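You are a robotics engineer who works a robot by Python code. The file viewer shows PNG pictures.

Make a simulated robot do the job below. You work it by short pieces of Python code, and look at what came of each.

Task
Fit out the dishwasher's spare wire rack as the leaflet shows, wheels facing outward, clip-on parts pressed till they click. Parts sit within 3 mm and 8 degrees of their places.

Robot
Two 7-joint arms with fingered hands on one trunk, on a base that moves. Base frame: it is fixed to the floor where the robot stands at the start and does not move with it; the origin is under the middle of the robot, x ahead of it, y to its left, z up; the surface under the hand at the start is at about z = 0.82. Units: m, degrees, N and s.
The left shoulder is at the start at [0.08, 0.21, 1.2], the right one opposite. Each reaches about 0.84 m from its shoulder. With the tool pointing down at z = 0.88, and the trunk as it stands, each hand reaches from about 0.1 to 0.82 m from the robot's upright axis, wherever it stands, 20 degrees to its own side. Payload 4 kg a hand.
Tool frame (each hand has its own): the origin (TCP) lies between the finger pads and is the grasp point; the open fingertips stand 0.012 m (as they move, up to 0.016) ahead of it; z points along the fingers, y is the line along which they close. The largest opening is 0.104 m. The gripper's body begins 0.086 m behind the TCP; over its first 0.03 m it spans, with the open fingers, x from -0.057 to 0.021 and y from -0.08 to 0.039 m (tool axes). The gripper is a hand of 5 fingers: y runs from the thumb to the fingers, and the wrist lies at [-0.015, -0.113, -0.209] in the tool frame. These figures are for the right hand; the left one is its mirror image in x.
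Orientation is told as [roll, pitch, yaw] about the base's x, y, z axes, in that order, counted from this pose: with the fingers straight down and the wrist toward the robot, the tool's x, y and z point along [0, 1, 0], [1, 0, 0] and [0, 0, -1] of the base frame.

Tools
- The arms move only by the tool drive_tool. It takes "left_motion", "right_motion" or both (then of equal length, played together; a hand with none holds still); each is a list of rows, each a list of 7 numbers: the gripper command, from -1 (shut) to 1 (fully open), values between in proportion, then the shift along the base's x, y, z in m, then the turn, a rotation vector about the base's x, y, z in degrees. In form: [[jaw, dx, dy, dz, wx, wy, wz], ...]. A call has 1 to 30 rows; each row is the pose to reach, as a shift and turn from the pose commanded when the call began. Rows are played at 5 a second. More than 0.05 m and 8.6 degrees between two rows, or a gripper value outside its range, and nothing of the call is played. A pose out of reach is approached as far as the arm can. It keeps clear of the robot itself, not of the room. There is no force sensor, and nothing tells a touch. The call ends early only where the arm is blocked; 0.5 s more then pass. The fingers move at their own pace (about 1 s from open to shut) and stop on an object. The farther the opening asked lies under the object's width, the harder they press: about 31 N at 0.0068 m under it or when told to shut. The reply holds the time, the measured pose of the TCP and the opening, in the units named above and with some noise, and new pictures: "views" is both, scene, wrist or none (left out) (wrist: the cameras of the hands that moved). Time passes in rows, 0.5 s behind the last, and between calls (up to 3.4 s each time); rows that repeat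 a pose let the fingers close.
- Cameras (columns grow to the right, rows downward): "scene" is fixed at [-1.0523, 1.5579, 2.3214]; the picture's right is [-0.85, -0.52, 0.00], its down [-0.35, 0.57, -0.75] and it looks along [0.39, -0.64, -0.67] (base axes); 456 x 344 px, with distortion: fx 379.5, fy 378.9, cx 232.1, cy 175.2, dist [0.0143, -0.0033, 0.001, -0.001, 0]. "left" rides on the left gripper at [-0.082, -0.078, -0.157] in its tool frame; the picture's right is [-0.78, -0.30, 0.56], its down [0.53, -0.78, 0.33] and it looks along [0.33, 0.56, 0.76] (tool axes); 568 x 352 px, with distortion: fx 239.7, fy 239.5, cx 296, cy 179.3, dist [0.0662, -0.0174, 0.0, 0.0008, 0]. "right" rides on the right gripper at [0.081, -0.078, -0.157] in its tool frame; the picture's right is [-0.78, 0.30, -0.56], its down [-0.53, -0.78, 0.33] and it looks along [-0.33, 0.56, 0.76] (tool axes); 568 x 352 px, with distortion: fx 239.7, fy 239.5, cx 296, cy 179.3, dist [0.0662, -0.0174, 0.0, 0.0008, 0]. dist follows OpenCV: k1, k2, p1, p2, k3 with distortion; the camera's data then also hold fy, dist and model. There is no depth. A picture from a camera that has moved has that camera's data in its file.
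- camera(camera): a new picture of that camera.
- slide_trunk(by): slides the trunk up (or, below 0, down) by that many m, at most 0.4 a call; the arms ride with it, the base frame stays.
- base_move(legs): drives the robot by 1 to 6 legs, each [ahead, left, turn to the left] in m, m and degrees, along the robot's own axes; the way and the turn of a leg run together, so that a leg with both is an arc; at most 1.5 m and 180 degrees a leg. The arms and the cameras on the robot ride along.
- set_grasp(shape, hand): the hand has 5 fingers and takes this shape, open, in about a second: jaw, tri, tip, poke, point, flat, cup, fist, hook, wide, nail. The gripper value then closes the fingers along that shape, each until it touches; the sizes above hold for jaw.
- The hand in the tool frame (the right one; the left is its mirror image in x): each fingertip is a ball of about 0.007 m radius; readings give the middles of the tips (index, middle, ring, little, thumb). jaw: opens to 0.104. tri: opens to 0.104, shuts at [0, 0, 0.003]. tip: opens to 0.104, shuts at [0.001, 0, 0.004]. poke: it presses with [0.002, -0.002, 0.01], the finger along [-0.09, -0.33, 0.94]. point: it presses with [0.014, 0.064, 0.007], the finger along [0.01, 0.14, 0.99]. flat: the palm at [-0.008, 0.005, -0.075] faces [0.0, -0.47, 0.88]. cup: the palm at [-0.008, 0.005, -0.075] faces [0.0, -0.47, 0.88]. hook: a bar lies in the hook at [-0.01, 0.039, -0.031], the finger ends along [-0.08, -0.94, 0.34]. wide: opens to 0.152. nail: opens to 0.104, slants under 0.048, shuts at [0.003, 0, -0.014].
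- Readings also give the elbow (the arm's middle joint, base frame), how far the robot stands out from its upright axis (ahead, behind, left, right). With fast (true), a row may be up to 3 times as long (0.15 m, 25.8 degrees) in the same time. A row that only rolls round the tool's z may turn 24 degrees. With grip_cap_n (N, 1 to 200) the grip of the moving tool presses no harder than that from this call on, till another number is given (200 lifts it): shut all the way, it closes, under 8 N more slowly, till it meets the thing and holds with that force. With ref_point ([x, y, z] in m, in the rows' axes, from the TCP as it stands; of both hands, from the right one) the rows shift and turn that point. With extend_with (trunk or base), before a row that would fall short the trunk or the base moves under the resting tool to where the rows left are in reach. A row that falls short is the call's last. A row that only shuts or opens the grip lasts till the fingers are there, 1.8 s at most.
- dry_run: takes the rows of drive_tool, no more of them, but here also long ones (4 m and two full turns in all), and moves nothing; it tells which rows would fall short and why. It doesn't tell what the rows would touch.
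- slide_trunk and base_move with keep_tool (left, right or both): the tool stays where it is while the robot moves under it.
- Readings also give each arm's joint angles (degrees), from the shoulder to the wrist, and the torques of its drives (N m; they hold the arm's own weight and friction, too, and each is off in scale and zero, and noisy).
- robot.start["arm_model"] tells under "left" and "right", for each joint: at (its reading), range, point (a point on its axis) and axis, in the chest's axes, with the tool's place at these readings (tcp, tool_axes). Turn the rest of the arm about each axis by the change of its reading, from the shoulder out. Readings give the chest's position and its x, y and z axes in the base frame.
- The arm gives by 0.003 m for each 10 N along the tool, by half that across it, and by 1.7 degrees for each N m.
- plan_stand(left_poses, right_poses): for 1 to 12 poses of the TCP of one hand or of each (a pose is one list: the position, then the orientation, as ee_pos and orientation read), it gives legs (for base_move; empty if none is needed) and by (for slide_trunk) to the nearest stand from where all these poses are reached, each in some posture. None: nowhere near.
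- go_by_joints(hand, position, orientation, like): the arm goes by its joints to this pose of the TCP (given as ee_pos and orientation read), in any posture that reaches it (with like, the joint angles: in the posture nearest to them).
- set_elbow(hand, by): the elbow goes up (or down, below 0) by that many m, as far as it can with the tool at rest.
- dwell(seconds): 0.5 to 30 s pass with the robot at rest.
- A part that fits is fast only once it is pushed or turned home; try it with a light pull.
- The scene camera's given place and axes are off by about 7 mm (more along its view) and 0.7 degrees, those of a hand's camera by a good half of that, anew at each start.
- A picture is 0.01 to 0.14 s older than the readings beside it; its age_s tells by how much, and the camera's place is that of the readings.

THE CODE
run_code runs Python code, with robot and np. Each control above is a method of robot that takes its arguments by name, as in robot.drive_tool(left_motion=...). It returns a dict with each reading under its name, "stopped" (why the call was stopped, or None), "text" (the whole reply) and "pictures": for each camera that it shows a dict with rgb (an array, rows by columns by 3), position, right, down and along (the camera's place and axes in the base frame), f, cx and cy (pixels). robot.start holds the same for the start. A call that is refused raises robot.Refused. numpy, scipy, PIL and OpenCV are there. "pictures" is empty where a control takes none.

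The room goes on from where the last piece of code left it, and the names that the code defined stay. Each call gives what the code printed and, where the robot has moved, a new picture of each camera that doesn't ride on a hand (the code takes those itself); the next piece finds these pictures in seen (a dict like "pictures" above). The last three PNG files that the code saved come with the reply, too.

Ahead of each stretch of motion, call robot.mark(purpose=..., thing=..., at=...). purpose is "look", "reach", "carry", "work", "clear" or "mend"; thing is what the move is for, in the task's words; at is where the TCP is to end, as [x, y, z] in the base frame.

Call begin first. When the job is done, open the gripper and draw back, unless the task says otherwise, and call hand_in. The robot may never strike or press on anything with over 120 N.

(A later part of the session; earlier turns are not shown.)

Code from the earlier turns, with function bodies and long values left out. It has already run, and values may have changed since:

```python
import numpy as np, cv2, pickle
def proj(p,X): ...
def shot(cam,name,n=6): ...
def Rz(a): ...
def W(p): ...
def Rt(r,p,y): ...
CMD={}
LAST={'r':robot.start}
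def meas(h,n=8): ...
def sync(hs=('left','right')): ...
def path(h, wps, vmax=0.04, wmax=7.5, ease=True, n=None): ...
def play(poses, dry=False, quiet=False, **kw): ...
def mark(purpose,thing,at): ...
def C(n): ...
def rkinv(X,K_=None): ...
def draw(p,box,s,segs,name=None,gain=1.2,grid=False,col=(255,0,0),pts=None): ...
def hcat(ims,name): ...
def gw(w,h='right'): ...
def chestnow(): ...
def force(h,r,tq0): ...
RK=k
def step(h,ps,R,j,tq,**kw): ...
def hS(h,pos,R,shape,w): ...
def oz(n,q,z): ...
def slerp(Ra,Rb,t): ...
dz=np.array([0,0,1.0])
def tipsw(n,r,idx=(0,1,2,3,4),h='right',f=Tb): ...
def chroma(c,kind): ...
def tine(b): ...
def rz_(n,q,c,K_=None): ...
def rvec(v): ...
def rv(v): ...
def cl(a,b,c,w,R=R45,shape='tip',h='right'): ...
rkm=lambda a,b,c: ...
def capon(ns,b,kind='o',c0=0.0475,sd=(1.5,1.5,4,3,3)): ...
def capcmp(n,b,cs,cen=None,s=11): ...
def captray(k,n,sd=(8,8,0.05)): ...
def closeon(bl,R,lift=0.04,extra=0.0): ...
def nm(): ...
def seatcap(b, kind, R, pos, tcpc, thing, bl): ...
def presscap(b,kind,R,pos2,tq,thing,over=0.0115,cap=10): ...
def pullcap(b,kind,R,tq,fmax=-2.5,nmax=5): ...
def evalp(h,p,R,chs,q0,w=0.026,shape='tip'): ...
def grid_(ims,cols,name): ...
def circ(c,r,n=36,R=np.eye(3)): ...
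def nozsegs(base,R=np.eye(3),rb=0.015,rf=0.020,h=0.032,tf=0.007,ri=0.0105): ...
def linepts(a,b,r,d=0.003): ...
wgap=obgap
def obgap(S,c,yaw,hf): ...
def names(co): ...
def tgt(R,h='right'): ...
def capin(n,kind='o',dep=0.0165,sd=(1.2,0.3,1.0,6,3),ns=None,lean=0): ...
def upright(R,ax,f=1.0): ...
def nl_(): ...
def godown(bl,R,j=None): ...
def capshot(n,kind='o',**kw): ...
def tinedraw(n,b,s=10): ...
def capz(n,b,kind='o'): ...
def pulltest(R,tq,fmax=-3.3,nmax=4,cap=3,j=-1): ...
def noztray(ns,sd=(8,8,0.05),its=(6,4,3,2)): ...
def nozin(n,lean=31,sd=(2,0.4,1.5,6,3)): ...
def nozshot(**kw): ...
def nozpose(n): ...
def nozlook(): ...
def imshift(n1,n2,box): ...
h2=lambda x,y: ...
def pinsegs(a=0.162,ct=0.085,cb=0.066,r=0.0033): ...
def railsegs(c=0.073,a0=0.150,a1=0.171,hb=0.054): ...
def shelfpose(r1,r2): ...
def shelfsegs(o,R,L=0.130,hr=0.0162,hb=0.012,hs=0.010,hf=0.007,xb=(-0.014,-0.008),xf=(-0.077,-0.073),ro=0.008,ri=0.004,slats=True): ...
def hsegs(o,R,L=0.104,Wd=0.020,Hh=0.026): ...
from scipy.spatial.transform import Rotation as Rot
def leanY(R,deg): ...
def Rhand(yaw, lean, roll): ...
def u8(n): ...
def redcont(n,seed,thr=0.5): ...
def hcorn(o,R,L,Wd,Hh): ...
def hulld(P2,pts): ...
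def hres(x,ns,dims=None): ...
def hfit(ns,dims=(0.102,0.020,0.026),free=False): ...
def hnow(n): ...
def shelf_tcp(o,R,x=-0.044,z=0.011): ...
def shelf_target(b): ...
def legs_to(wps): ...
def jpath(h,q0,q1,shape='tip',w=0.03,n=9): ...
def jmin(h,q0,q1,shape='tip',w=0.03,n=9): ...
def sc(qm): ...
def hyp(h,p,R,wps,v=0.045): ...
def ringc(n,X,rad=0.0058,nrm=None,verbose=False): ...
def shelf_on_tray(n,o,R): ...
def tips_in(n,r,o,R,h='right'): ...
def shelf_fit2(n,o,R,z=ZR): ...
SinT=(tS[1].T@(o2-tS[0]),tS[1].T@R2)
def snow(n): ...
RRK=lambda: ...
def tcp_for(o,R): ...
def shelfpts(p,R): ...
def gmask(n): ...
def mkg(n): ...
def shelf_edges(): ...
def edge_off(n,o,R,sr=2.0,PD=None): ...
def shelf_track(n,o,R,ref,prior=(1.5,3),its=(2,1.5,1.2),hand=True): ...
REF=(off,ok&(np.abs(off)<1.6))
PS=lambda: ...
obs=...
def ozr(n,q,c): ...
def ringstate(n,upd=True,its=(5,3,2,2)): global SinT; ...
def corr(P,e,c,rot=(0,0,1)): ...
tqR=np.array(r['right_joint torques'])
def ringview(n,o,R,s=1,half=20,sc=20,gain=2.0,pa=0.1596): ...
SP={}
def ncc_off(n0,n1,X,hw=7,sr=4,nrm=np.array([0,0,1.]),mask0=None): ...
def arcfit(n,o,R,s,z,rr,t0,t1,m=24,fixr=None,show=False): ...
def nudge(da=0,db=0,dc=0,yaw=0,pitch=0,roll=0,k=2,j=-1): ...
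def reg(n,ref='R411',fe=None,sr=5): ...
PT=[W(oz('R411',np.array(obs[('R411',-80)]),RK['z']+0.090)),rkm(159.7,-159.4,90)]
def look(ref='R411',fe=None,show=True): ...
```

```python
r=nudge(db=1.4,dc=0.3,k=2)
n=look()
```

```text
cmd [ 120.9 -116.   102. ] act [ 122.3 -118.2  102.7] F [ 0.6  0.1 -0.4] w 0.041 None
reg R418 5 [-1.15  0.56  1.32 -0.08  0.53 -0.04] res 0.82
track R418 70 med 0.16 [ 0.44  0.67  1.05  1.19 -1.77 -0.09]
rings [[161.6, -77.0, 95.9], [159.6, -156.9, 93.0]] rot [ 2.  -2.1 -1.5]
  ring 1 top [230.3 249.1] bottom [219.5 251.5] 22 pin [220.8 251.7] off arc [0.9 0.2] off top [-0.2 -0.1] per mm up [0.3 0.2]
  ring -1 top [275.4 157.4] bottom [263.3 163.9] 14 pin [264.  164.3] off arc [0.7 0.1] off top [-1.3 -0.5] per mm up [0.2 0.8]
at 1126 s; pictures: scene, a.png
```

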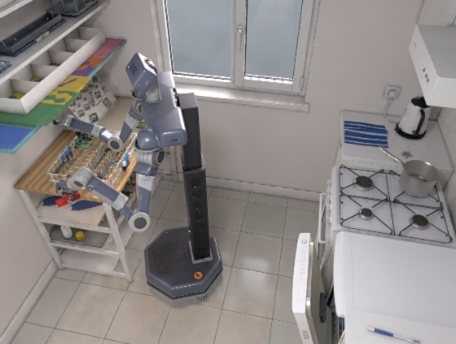

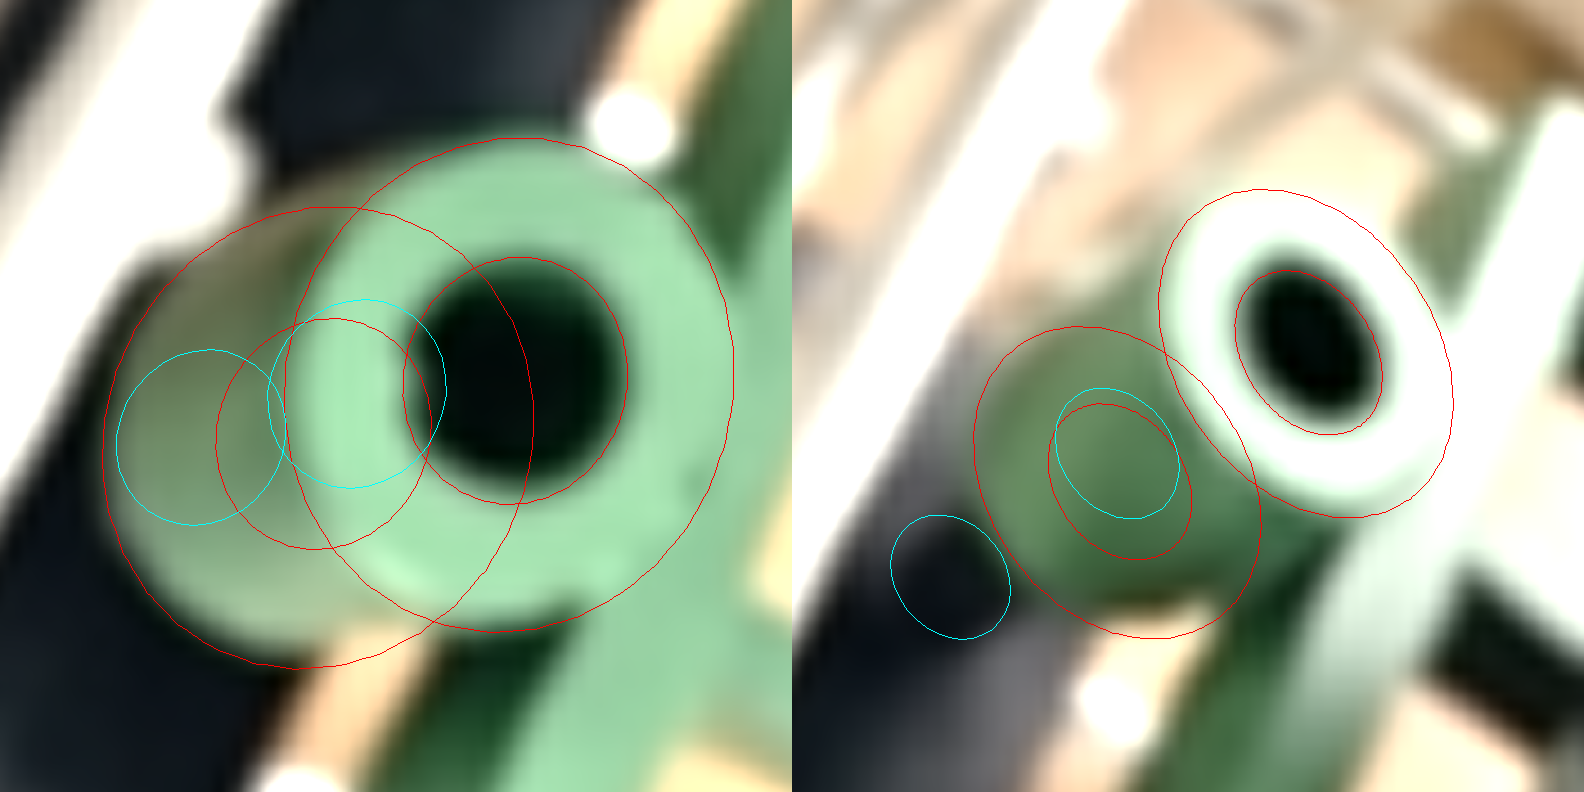

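```python
r=nudge(da=-1.5,db=-0.3,dc=2.0,pitch=-6.5,yaw=0.2,k=3)
n=look()
```

```text
cmd [ 118.4 -116.4   99.7] act [ 118.1 -116.9  100.5] F [-0.2  0.2  0.5] w 0.041 None
reg R419 4 [-0.11 -0.05  0.03  0.19  0.84 -0.14] res 0.38
track R419 68 med 0.17 [ 0.26  0.18  0.83  0.75 -1.12  0.04]
rings [[158.6, -77.2, 96.0], [156.8, -157.1, 92.7]] rot [ 2.3 -7.4 -1.4]
  ring 1 top [230.2 249. ] bottom [219.8 251.7] 23 pin [217.9 250.2] off arc [-1.7  0.3] off top [-2.4  0. ] per mm up [0.2 0.2]
  ring -1 top [275.4 157.4] bottom [263.7 164.1] 10 pin [261.9 162.7] off arc [-2.   0.2] off top [-3.5  0. ] per mm up [0.2 0.6]
at 1127 s; pictures: scene, a.png
```

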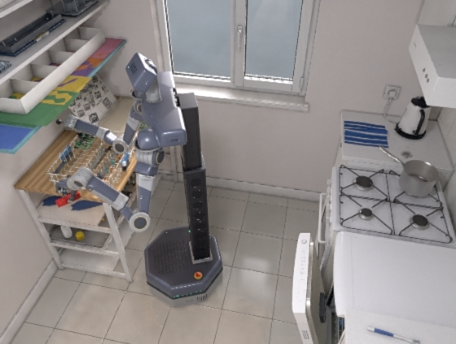

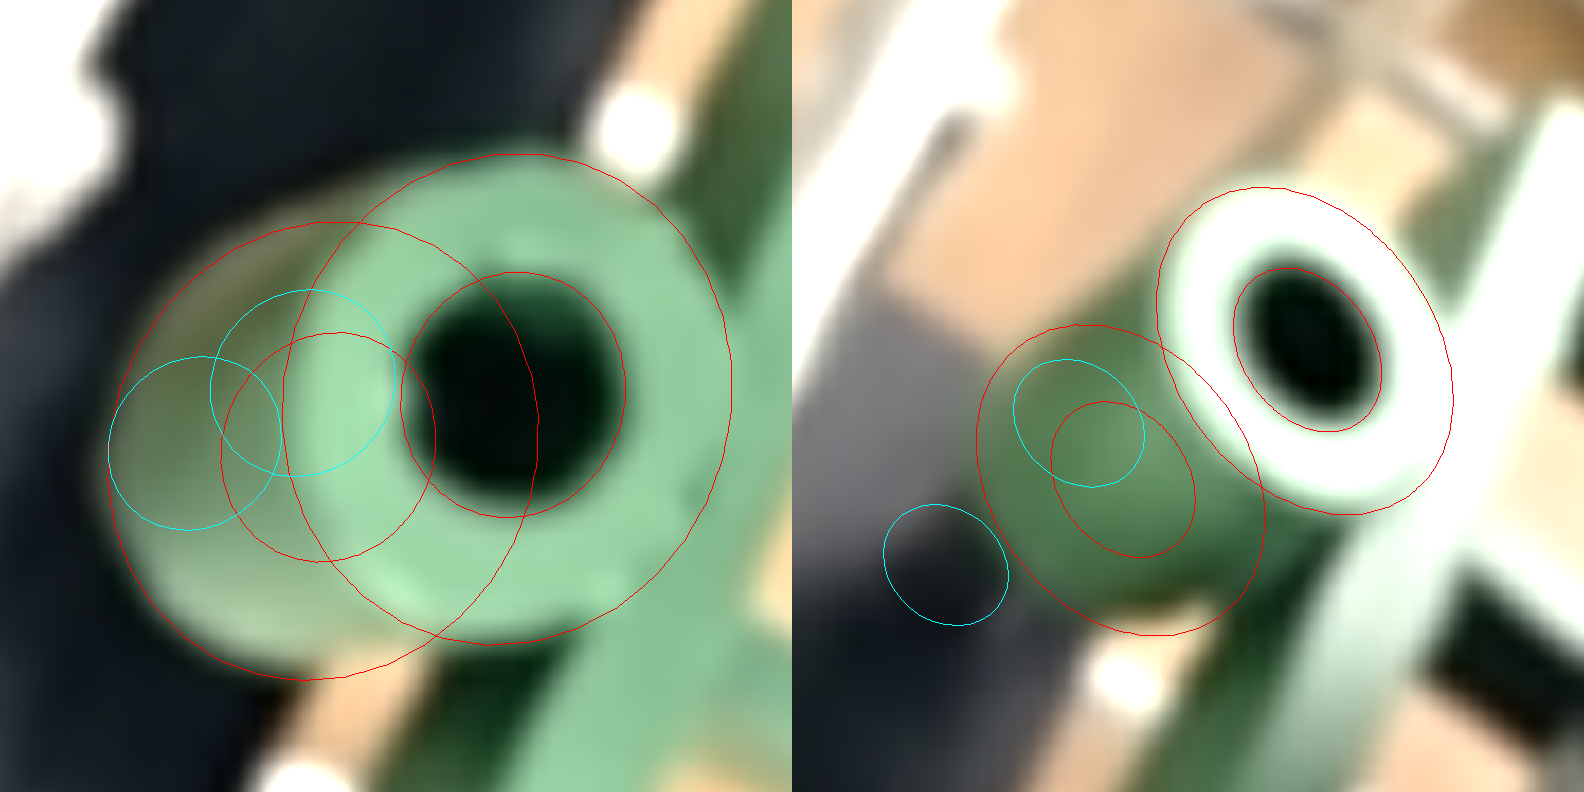

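```python
def nudges(L,j=-1):
    p,R=CMD['right'][0],CMD['right'][1]; m=p+R@SinT[0]; out=[]
    for l in L:
        l=list(l)+[0]*(6-len(l)); dR=Rot.from_rotvec(RRK()@np.array(l[3:6]),degrees=True).as_matrix()
        out.append((m+RRK()@np.array(l[:3])/1000-dR@R@SinT[0],dR@R,j))
    r=play({'right':out},quiet=True); LAST['r']=r
    mm=meas('right',4)
    print('cmd',(rkinv(out[-1][0])*1000).round(1),'act',(rkinv(mm[0])*1000).round(1),'F',(force('right',r,tqR)@Rz(RK['yaw'])).round(1),'w',r['right_grip_width'],r['stopped'])
    return r
r=nudges([(0.3,-0.3,-2,0,0,0.3),(1.2,-0.4,-3,0,0,0.4),(2.2,-0.4,-3.4,0,0,0.4),(3.2,-0.4,-3.8,0,0,0.4),(4.0,-0.4,-4,0,0,0.4)])
n=look()
```

```text
cmd [ 122.5 -117.1   95.7] act [ 121.2 -118.7   97.6] F [-2.1 -0.5  0. ] w 0.041 None
reg R420 3 [ 0.19  0.45 -1.87  0.01  0.03 -0.14] res 0.36
track R420 72 med 0.17 [-0.38 -0.25  0.18  0.44  0.02  0.44]
rings [[161.0, -78.5, 89.5], [160.4, -158.5, 87.5]] rot [ 1.4 -6.9 -0.5]
  ring 1 top [230.4 249.6] bottom [220.9 252.5] 24 pin [223.3 252.9] off arc [1.6 0.3] off top [1.5 0.2] per mm up [0.1 0.2]
  ring -1 top [274.7 158.2] bottom [263.8 165.5] 11 pin [267.1 164.2] off arc [2. 3.] off top [1.2 2.5] per mm up [0.2 0.7]
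at 1128 s; pictures: scene, a.png
```

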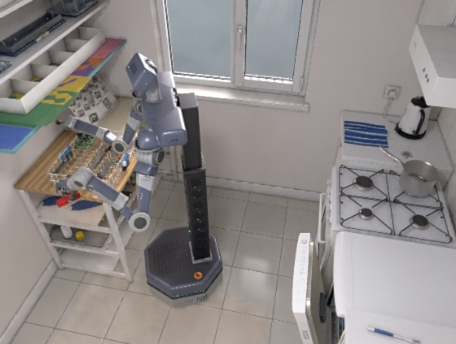

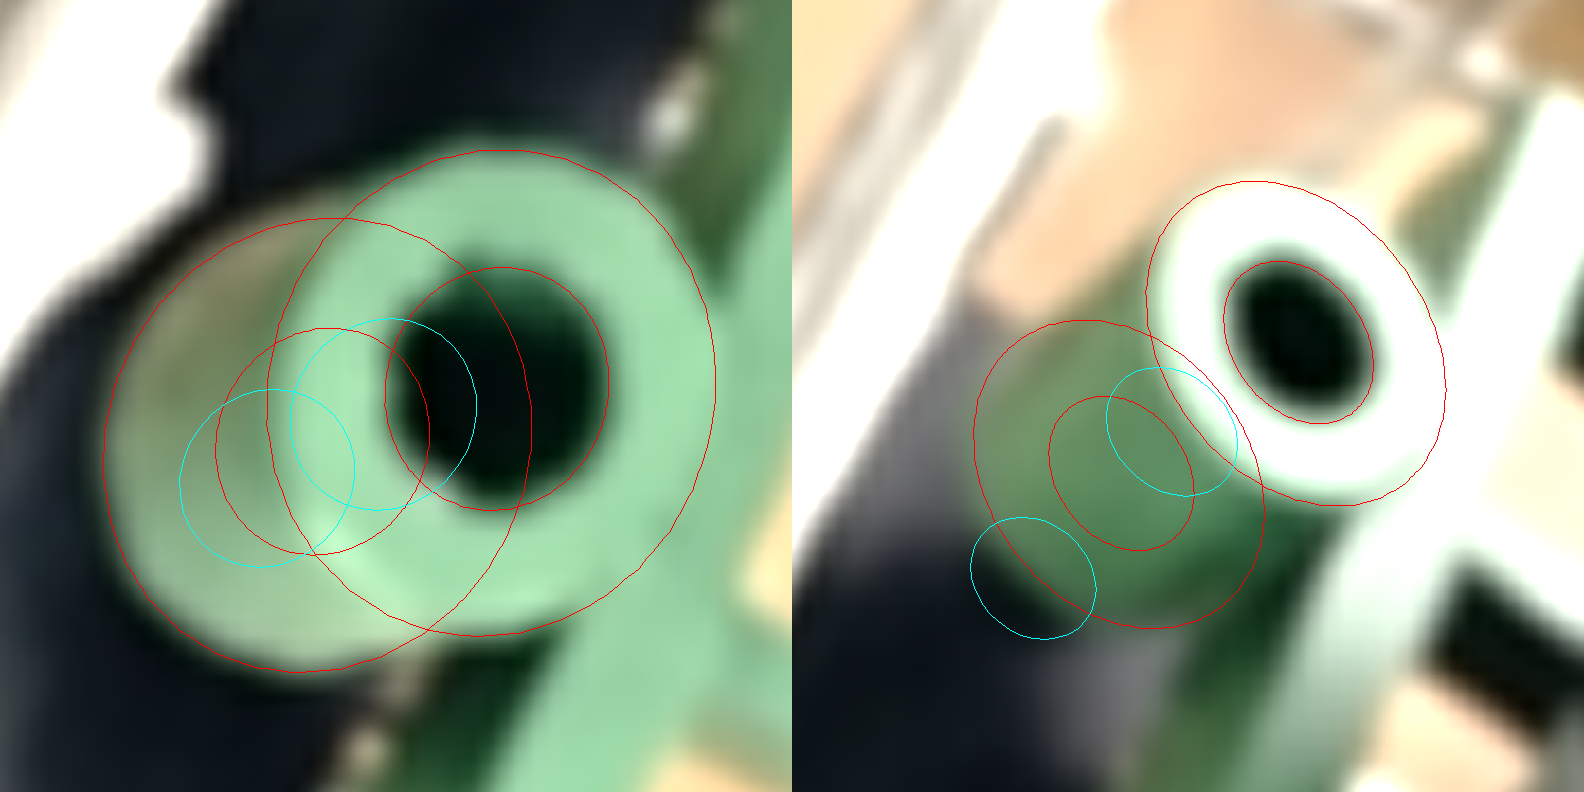

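```python
r=nudges([(-0.3,0,-0.3,0,2,0),(-0.6,0,-1.0,0,4,0),(-0.9,0,-2.2,0,5.8,0),(-1.0,0,-4,0,6.8,0),(-1.0,0,-6,0,7,0)])
n=look()
```

```text
cmd [ 122.5 -117.1   94.3] act [ 122.8 -117.7   94.8] F [ 0.2 -0.5 -0.9] w 0.041 None
reg R421 3 [ 0.23 -0.74 -0.91 -0.02  0.    0.03] res 0.39
track R421 70 med 0.13 [-0.35 -0.3   0.3   0.38 -0.1   0.75]
rings [[161.1, -78.6, 83.3], [160.5, -158.6, 81.7]] rot [ 1.1 -0.3 -0.4]
  ring 1 top [230.6 250. ] bottom [221.9 253.8] 23 pin [227.2 252.6] off arc [2.8 2. ] off top [3.4 1.5] per mm up [0.3 0.3]
  ring -1 top [274.7 158. ] bottom [265.7 167.4] 17 pin [270.7 162. ] off arc [1.8 7.5] off top [3.4 6.5] per mm up [0.2 0.7]
at 1130 s; pictures: scene, a.png
```

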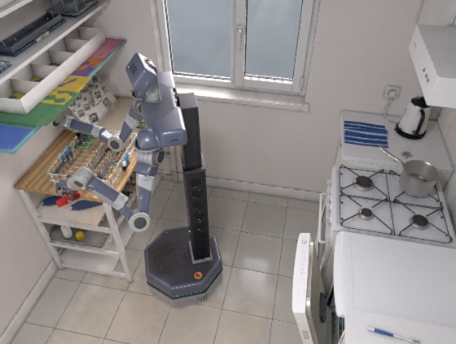

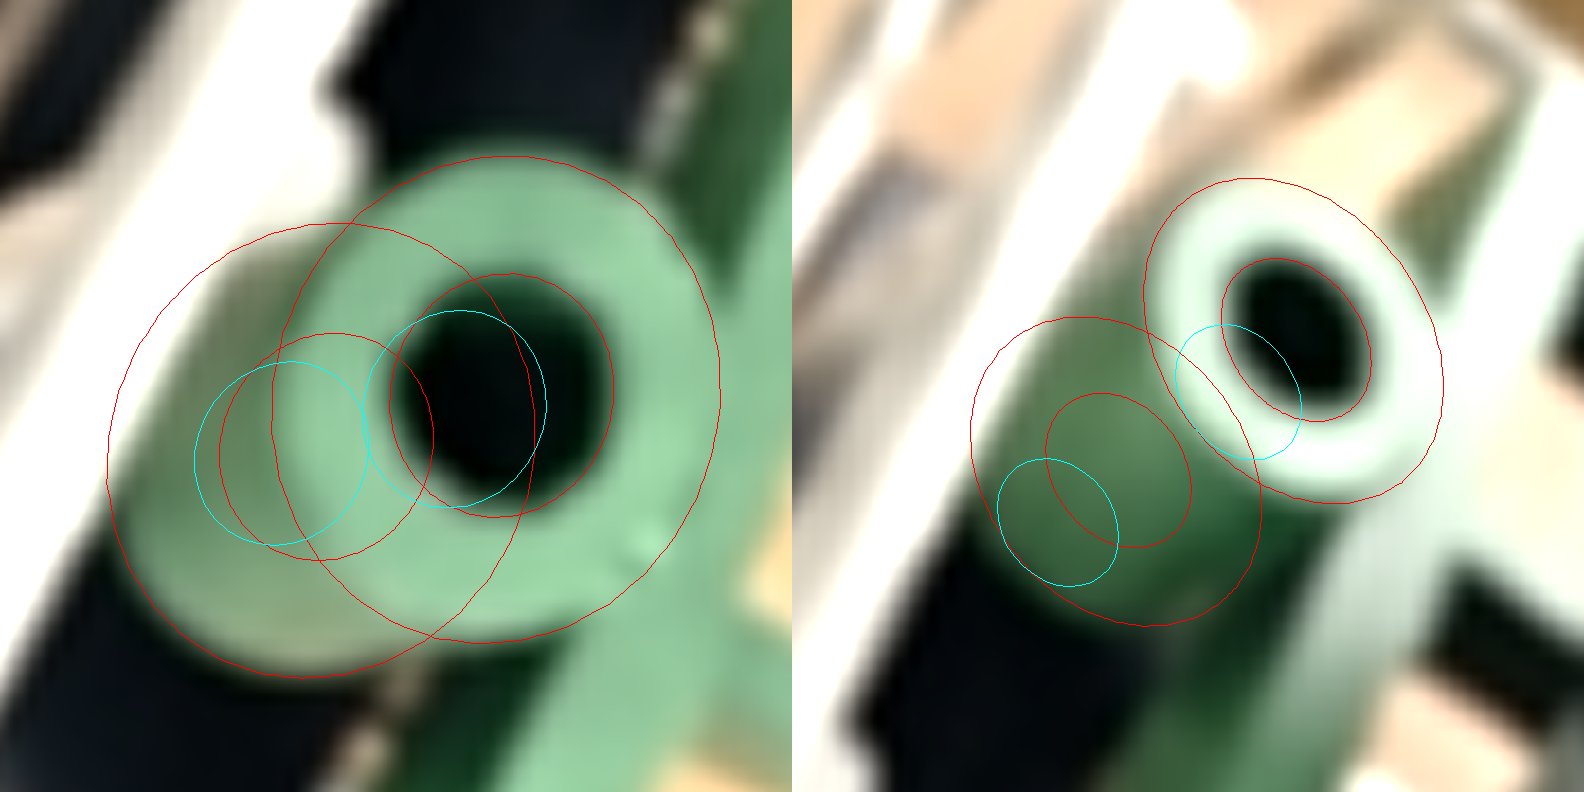

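```python
r=nudges([(0,0,-2.5),(0,0,-5),(0,0,-7)])
n=look(show=False)
r=nudges([(0,0,-1.5),(0,0,-3)])
n=look()
```

```text
cmd [ 122.5 -117.1   87.3] act [ 121.8 -118.1   88.8] F [-0.7 -0.9  1.6] w 0.041 None
reg R422 3 [ 0.84  0.44 -1.25 -0.02  0.01  0.04] res 0.40
track R422 79 med 0.19 [-0.    0.31 -0.07  0.72 -3.14  0.38]
rings [[162.1, -77.7, 78.6], [161.1, -157.7, 76.6]] rot [ 1.4 -3.3 -0.7]
  ring 1 top [231.4 250.3] bottom [220.5 251.9] 14 pin [231.5 250.8] off arc [6.  3.4] off top [4.8 3.6] per mm up [0.3 0.2]
  ring -1 top [275.4 157.9] bottom [265.1 165.4] 20 pin [275.  158.7] off arc [ 5.  11.4] off top [ 4.8 11.1] per mm up [0.3 0.7]
cmd [ 122.5 -117.1   84.3] act [ 122.9 -117.9   86.5] F [-1.9 -1.3  2.5] w 0.041 None
reg R423 3 [-0.17 -0.17 -0.49 -0.02 -0.   -0.01] res 0.45
track R423 76 med 0.23 [ 0.06  0.8   1.73  1.22 -3.53  0.35]
rings [[162.2, -77.3, 79.6], [161.1, -157.2, 76.9]] rot [ 1.9 -3.7 -0.8]
  ring 1 top [232.8 250.4] bottom [221.3 252. ] 15 pin [232.4 250.7] off arc [6.  3.6] off top [4.4 3.5] per mm up [0.3 0.3]
  ring -1 top [276.5 157.5] bottom [265.9 164.9] 21 pin [275.8 158. ] off arc [ 4.9 11.5] off top [ 4.5 11.1] per mm up [0.3 0.8]
at 1131 s; pictures: scene, a.png
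```

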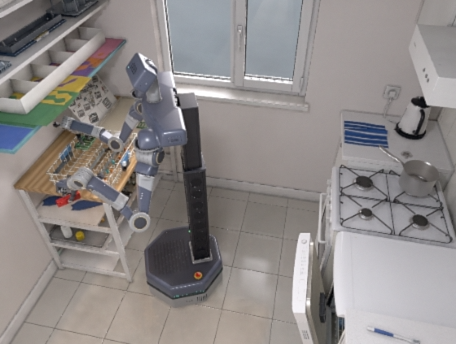

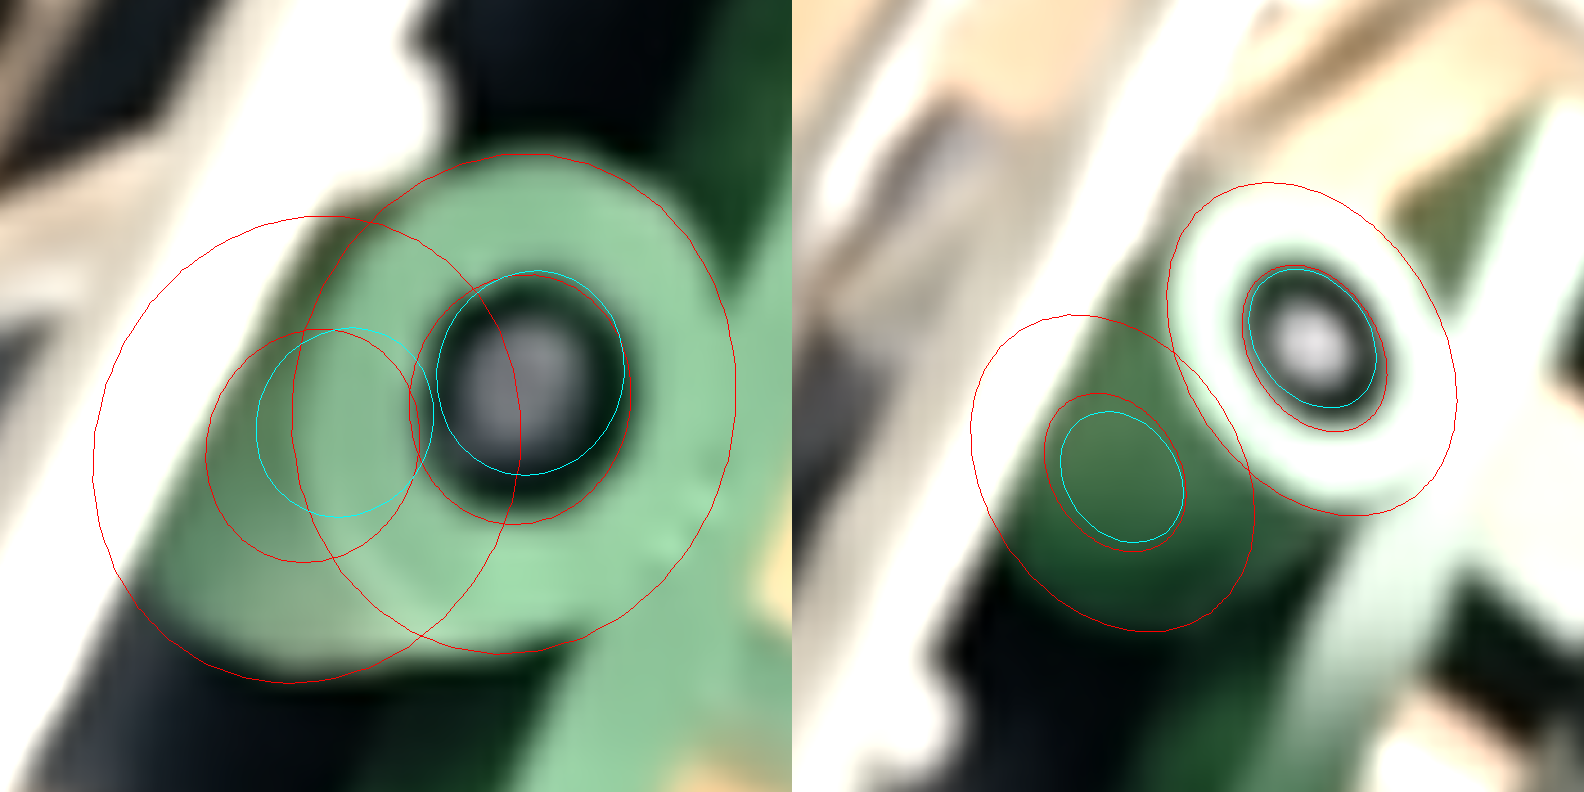

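```python
j46r=gw(0.046,'right')
p,R=CMD['right'][0].copy(),CMD['right'][1].copy()
mark('work','cup shelf',rkm(160,-120,98))
lst=[(p+dz*0.002,R,-1),(p+dz*0.002,R,j46r),(p+dz*0.002,R,j46r),(p+dz*0.007,R,j46r),(p+dz*0.018,R,j46r),(p+dz*0.036+rv([0.005,0,0]),R,j46r),(p+dz*0.05+rv([0.012,0,0]),R,j46r)]
r=play({'right':lst}); LAST['r']=r
r=robot.set_grasp(shape='tip',hand='right'); sync(); LAST['r']=r
n=nm(); shot('right',n,10); print(n); reg(n)
oS,RS=shelf_track(n,*SP['R423'],REF,prior=(2,5),its=(3.5,2.5,1.5,1.2))
def sprint(o,R): print('rings',[(rkinv(o+R@np.array([0,s*0.04,0]))*1000).round(1).tolist() for s in (1,-1)],'rot',Rot.from_matrix(RRK().T@R).as_rotvec(degrees=True).round(1))
sprint(oS,RS)
im=draw(C(n),(160,140,340,320),8,list(shelfsegs(oS,RS)),'a.png',col=(255,0,0),gain=1.5)
```

```text
t 1133.5 stopped None base [0.0034, 0.4464, 43.9] chest [0.0061, 0.4485, 1.2869]
  right uvz [0.8046 0.1849 0.9549] ori [ -1.7  -0.2 -88.6] err [ 0.9 -2.3  0.2] [-0.4  0.3  0.1] w 0.0457 elb [0.508 0.311 1.064] 
    q [12.3, 45.7, 15.7, 61.6, -49.8, -101.9, 76.7] tq [0.58, 15.1, -2.77, 3.33, -1.02, -0.01, 0.24]
R424
reg R424 3 [ 0.91 -0.73  0.52 -0.11 -0.05  0.04] res 0.27
track R424 78 med 0.17 [-0.68 -1.76  1.85 -1.23  4.71  1.32]
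rings [[159.9, -78.3, 77.5], [160.6, -158.3, 76.6]] rot [0.6 1.  0.5]
at 1139 s; pictures: scene, a.png
```

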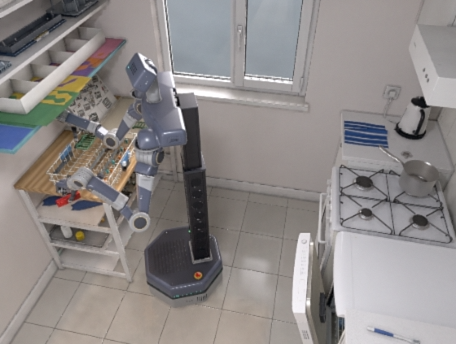

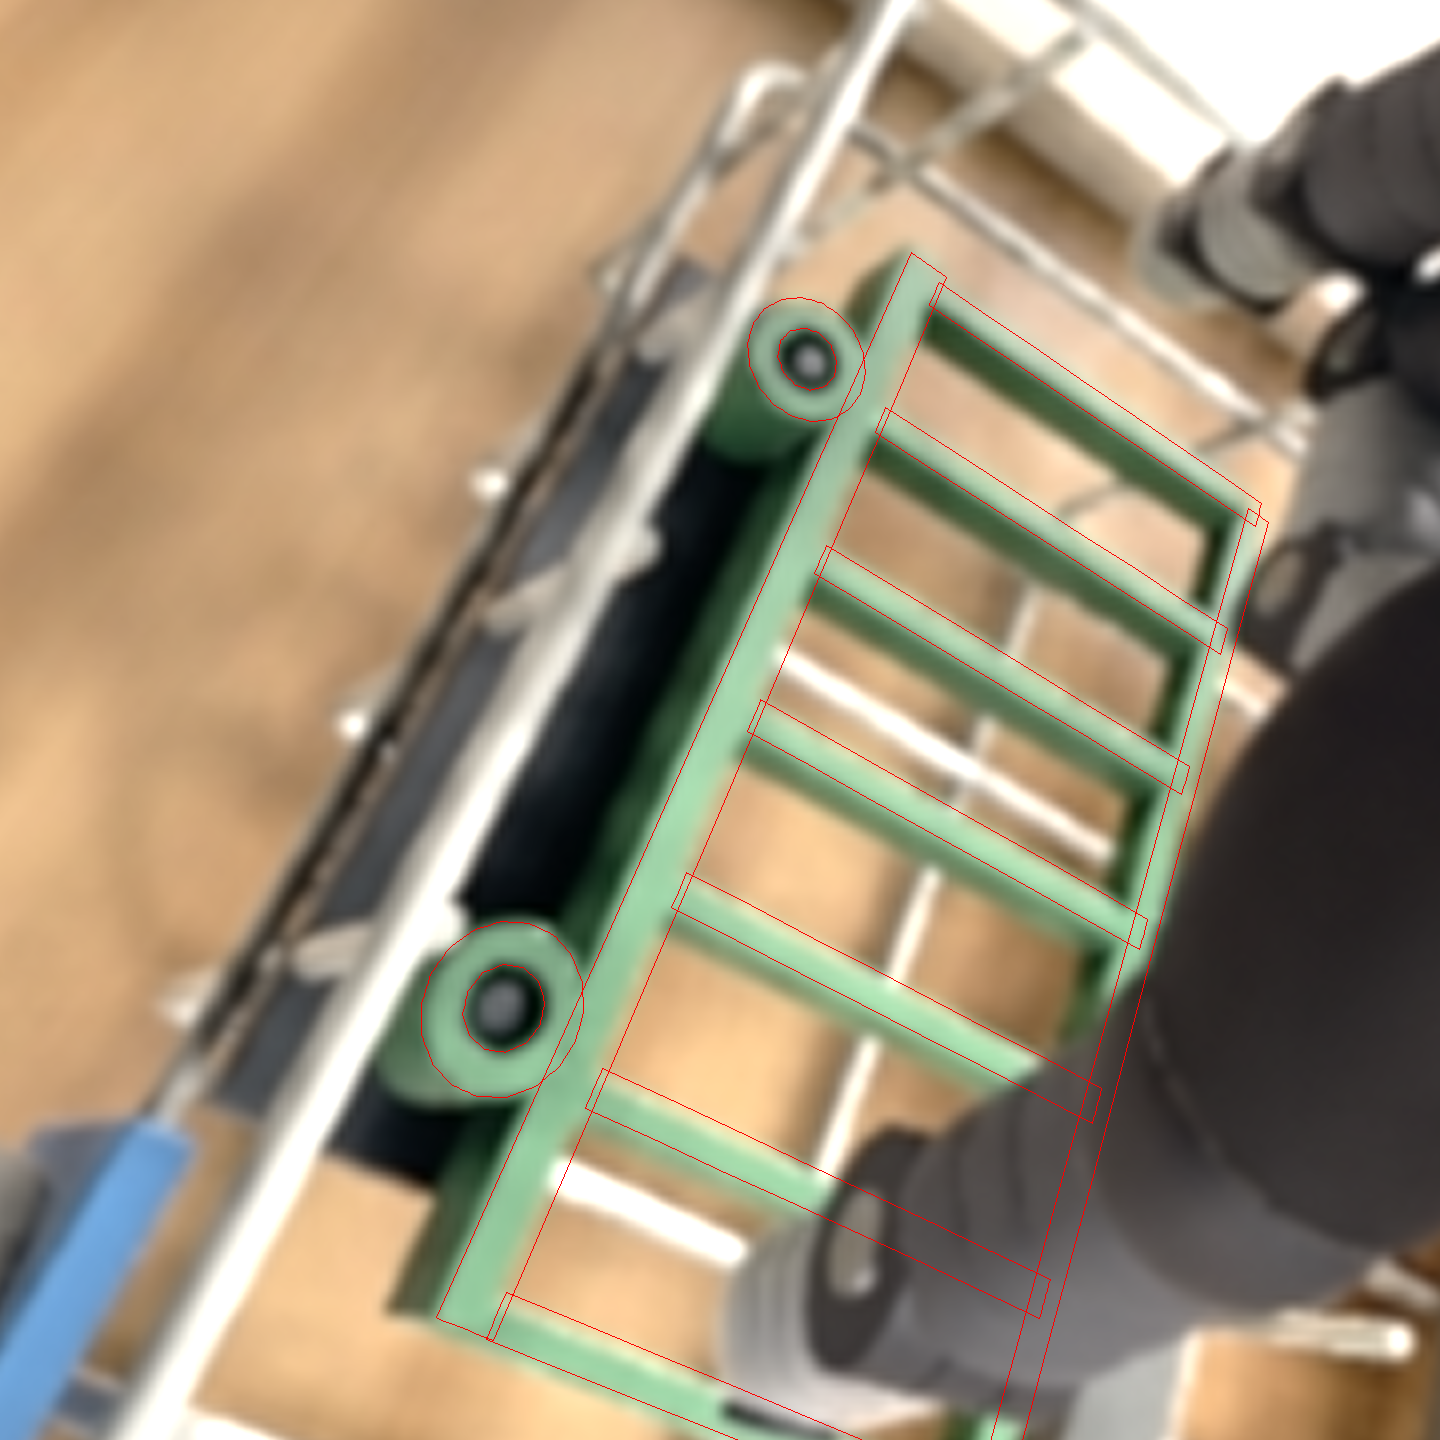

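```python
def Rpress(lean): return Rot.from_rotvec(RRK()@np.array([0,lean,0]),degrees=True).as_matrix()@Rt(0,0,RK['yaw']-90)
RPr=Rpress(-8); j53=gw(0.053,'right')
def ptip(a,b,c,R): return rkm(a,b,c)-R@np.array([0,-0.0004,0.0038])
for c in (110,98,92):
    print(c,wgap(hS('right',ptip(159.5,-120,c,RPr),RPr,'tip',0.053)))
print(evalp('right',ptip(159.5,-120,98,RPr),RPr,chestnow(),r['right_joint angles'],0.053,'tip'))
print(evalp('right',ptip(159.5,120,98,RPr),RPr,chestnow(),r['right_joint angles'],0.053,'tip'))
off=rv([0.0015,-0.0015,0])*-1
pp=path('right',[(ptip(150,-119,122,RPr),slerp(CMD['right'][1],RPr,0.7),j53),(ptip(158,-118.5,106,RPr),RPr,j53)],0.012)
r=play({'right':pp},grip_cap_n=31); LAST['r']=r
n=nm(); shot('right',n,10); print(n); reg(n)
tipsw(n,r,(0,4),f=rkinv)
im=draw(C(n),(200,140,380,320),8,list(shelfsegs(oS,RS)),'a.png',col=(255,0,0),gain=1.5)
```

```text
110 (np.float64(5.8), 10, [174.0, -160.0, 104.0])
98 (np.float64(3.0), 11, [174.0, -160.0, 104.0])
92 (np.float64(2.5), 12, [174.0, -160.0, 104.0])
(np.float64(0.0005396059809165973), np.float64(0.07283704593309363), 'shelf', array([ 11.48001026,  41.37615281,  16.35930642,  61.34337734, -47.51567653, -90.81617145,  85.52111946]))
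(np.float64(0.00407578162586654), np.float64(0.07284784804006499), 'shelf', array([-10.85120924,  56.48232905,  14.711867  ,  34.87753056, -49.11432602, -99.4957892 , 114.80114467]))
t 1142.1 stopped None base [0.0034, 0.4464, 43.9] chest [0.0061, 0.4486, 1.2869]
  right uvz [0.8266 0.186  0.9295] ori [  7.9   0.3 -87.8] err [-0.  -0.  -0.7] [0.3 0.1 0.5] w 0.049 elb [0.487 0.31  1.052] 
    q [11.5, 40.8, 16.5, 64.1, -47.0, -91.9, 83.5] tq [0.63, 13.72, -2.48, 4.11, -0.89, 0.11, 0.15]
R425
reg R425 4 [-0.08  0.14 -1.31 -0.09 -0.04  0.05] res 0.89
[[158.8, -151.2, 104.1], [158.2, -89.3, 105.9]]
at 1142 s; pictures: scene, a.png
```

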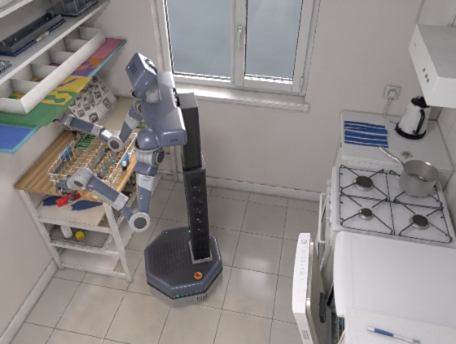

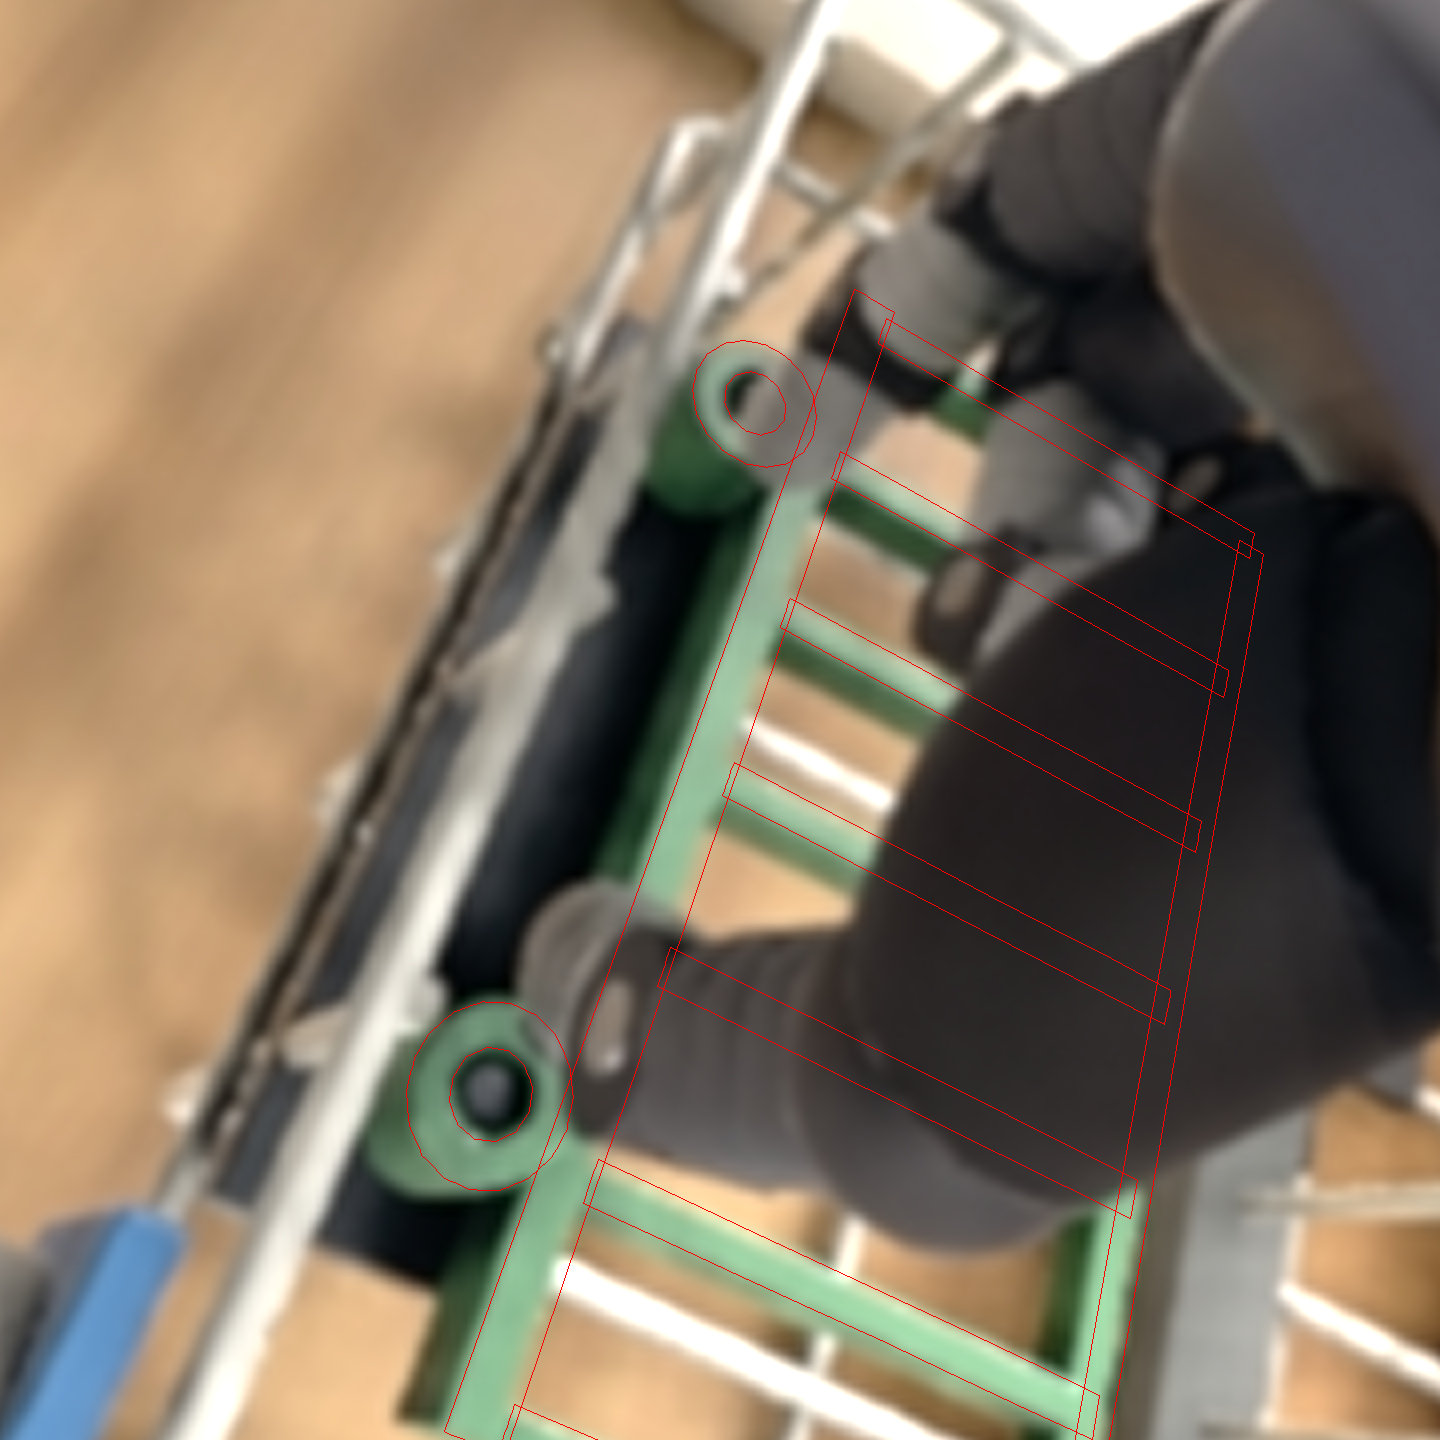

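```python
j59=gw(0.059,'right')
tqR=np.array(r['right_joint torques'])
p=CMD['right'][0]+rv([0.0015,0.0017,0])
r=step('right',[p,p-dz*0.002,p-dz*0.004],RPr,j59,tqR)
n=nm(); shot('right',n,10); print(n); reg(n,'R425')
tipsw(n,r,(0,4),f=rkinv); print(r['right_fingertips'])
boxP=(200,140,380,320)
im=draw(C(n),boxP,8,list(shelfsegs(oS,RS)),'a.png',col=(255,0,0),gain=1.5)
```

```text
cmd [ 159.  -117.2  105.8] act [ 157.9 -117.9  105.7] F [ 0.   0.1 -0.2] w 0.0576 0.0124 None
R426
reg R426 5 [ 0.43 -0.55  0.12  0.03 -0.19  0.02] res 0.38
[[159.9, -156.5, 100.5], [159.2, -82.3, 101.3]]
[[-0.0004, 0.0369, 0.0037], [-0.0095, -0.0042, -0.0469], [-0.025, -0.0069, -0.0549], [-0.0352, -0.0081, -0.0617], [-0.0002, -0.0373, 0.003]]
at 1143 s; pictures: scene, a.png
```

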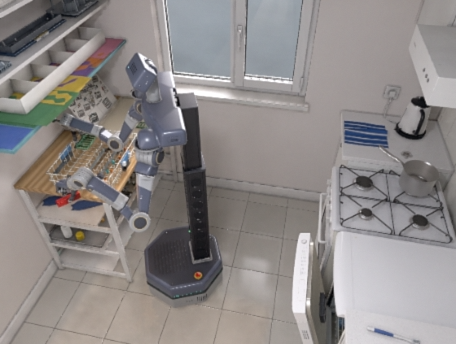

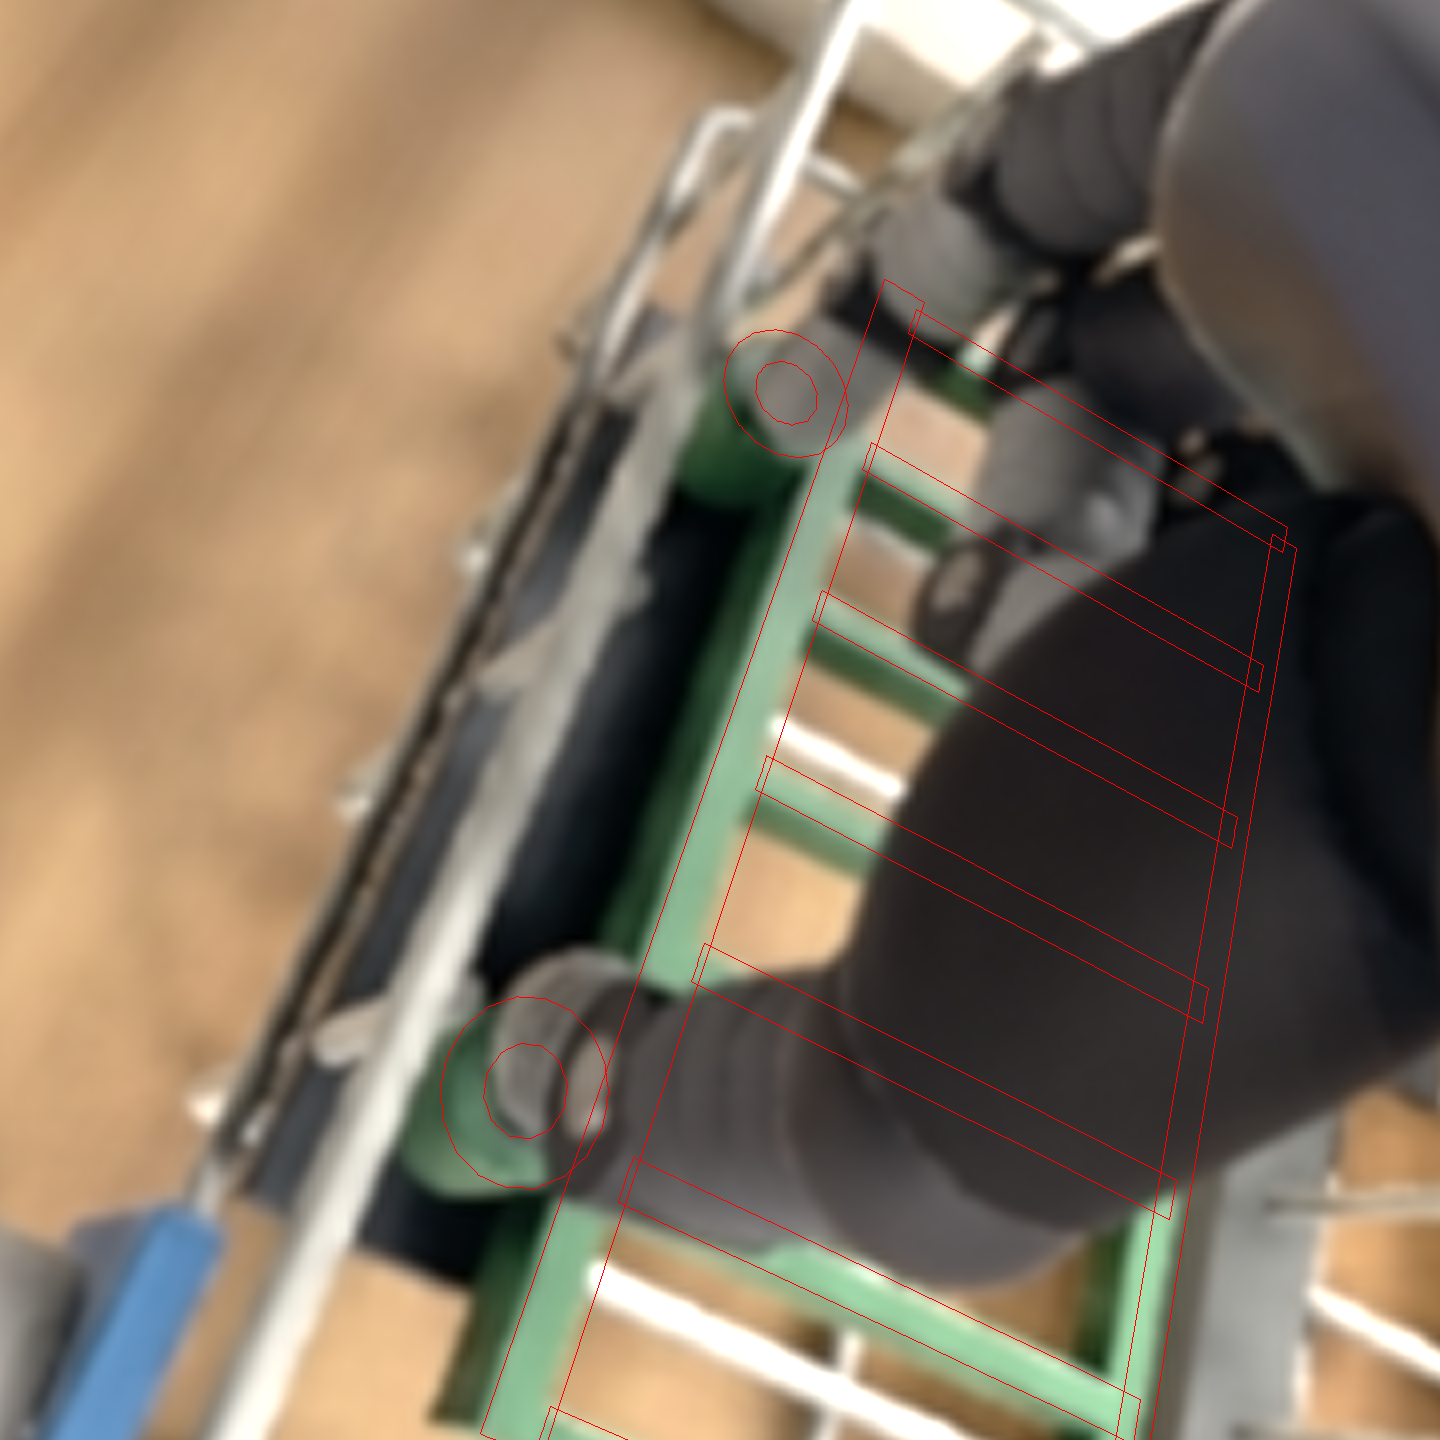

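```python
j54=gw(0.0535,'right')
p=CMD['right'][0]+rv([0.0005,0.0009,0])
r=step('right',[p,p],RPr,j54,tqR)
n=nm(); shot('right',n,10); print(n); reg(n,'R425')
tipsw(n,r,(0,4),f=rkinv); print(r['right_fingertips'])
```

```text
cmd [ 159.5 -116.3  105.8] act [ 158.6 -116.8  106. ] F [-0.1  0.2 -0.4] w 0.0515 0.0128 None
R427
reg R427 5 [-0.44 -0.59  0.6   0.07 -0.19  0.05] res 0.22
[[159.9, -151.0, 100.6], [158.9, -83.6, 102.2]]
[[-0.0003, 0.0328, 0.0044], [-0.0095, -0.0042, -0.0469], [-0.025, -0.0069, -0.0549], [-0.037, -0.0079, -0.0613], [-0.0004, -0.0346, 0.0029]]
at 1144 s; pictures: scene
```

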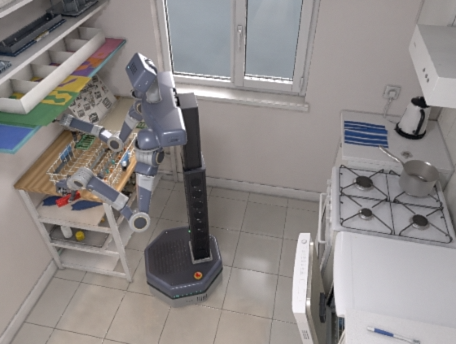

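```python
pP=CMD['right'][0]+rv([0.0003,-0.0008,0])
def pressto(d,j):
    r=step('right',[pP-dz*d/1000],RPr,j,tqR); LAST['r']=r
    n=nm(); shot('right',n,6); reg(n,'R425'); tipsw(n,r,(0,4),f=rkinv)
    return n,r
ns=[]
for d in (3.5,7,10.5):
    n,r=pressto(d,j54); ns.append(n)
    if force('right',r,tqR)[2]>14: break
print(ns)
hcat([draw(C(k),(240,165,330,300),6,list(shelfsegs(oS,RS)),col=(255,0,0),gain=1.6) for k in ns],'a.png')
```

```text
cmd [ 159.8 -117.1  102.3] act [ 157.6 -117.5  103.7] F [-0.9  0.8  3.5] w 0.0523 0.0128 None
reg R428 5 [ 0.94 -0.06  0.86  0.05 -0.21  0.28] res 0.41
[[160.5, -151.7, 98.6], [159.1, -84.3, 99.2]]
cmd [ 159.8 -117.1   98.8] act [ 159.2 -118.3  102.9] F [-0.8  0.7  5.3] w 0.0519 0.0128 None
reg R429 5 [-0.86 -0.18  0.52 -0.21 -0.21  0.17] res 0.36
[[160.3, -152.0, 97.6], [158.9, -84.5, 98.0]]
cmd [ 159.8 -117.1   95.3] act [ 159.1 -117.1  103.7] F [ 0.1 -0.1  9.4] w 0.0529 0.0128 None
reg R430 5 [ 0.02 -0.65 -0.47 -0.2  -0.39  0.29] res 0.37
[[161.9, -152.7, 97.4], [159.4, -84.0, 97.7]]
['R428', 'R429', 'R430']
at 1145 s; pictures: scene, a.png
```

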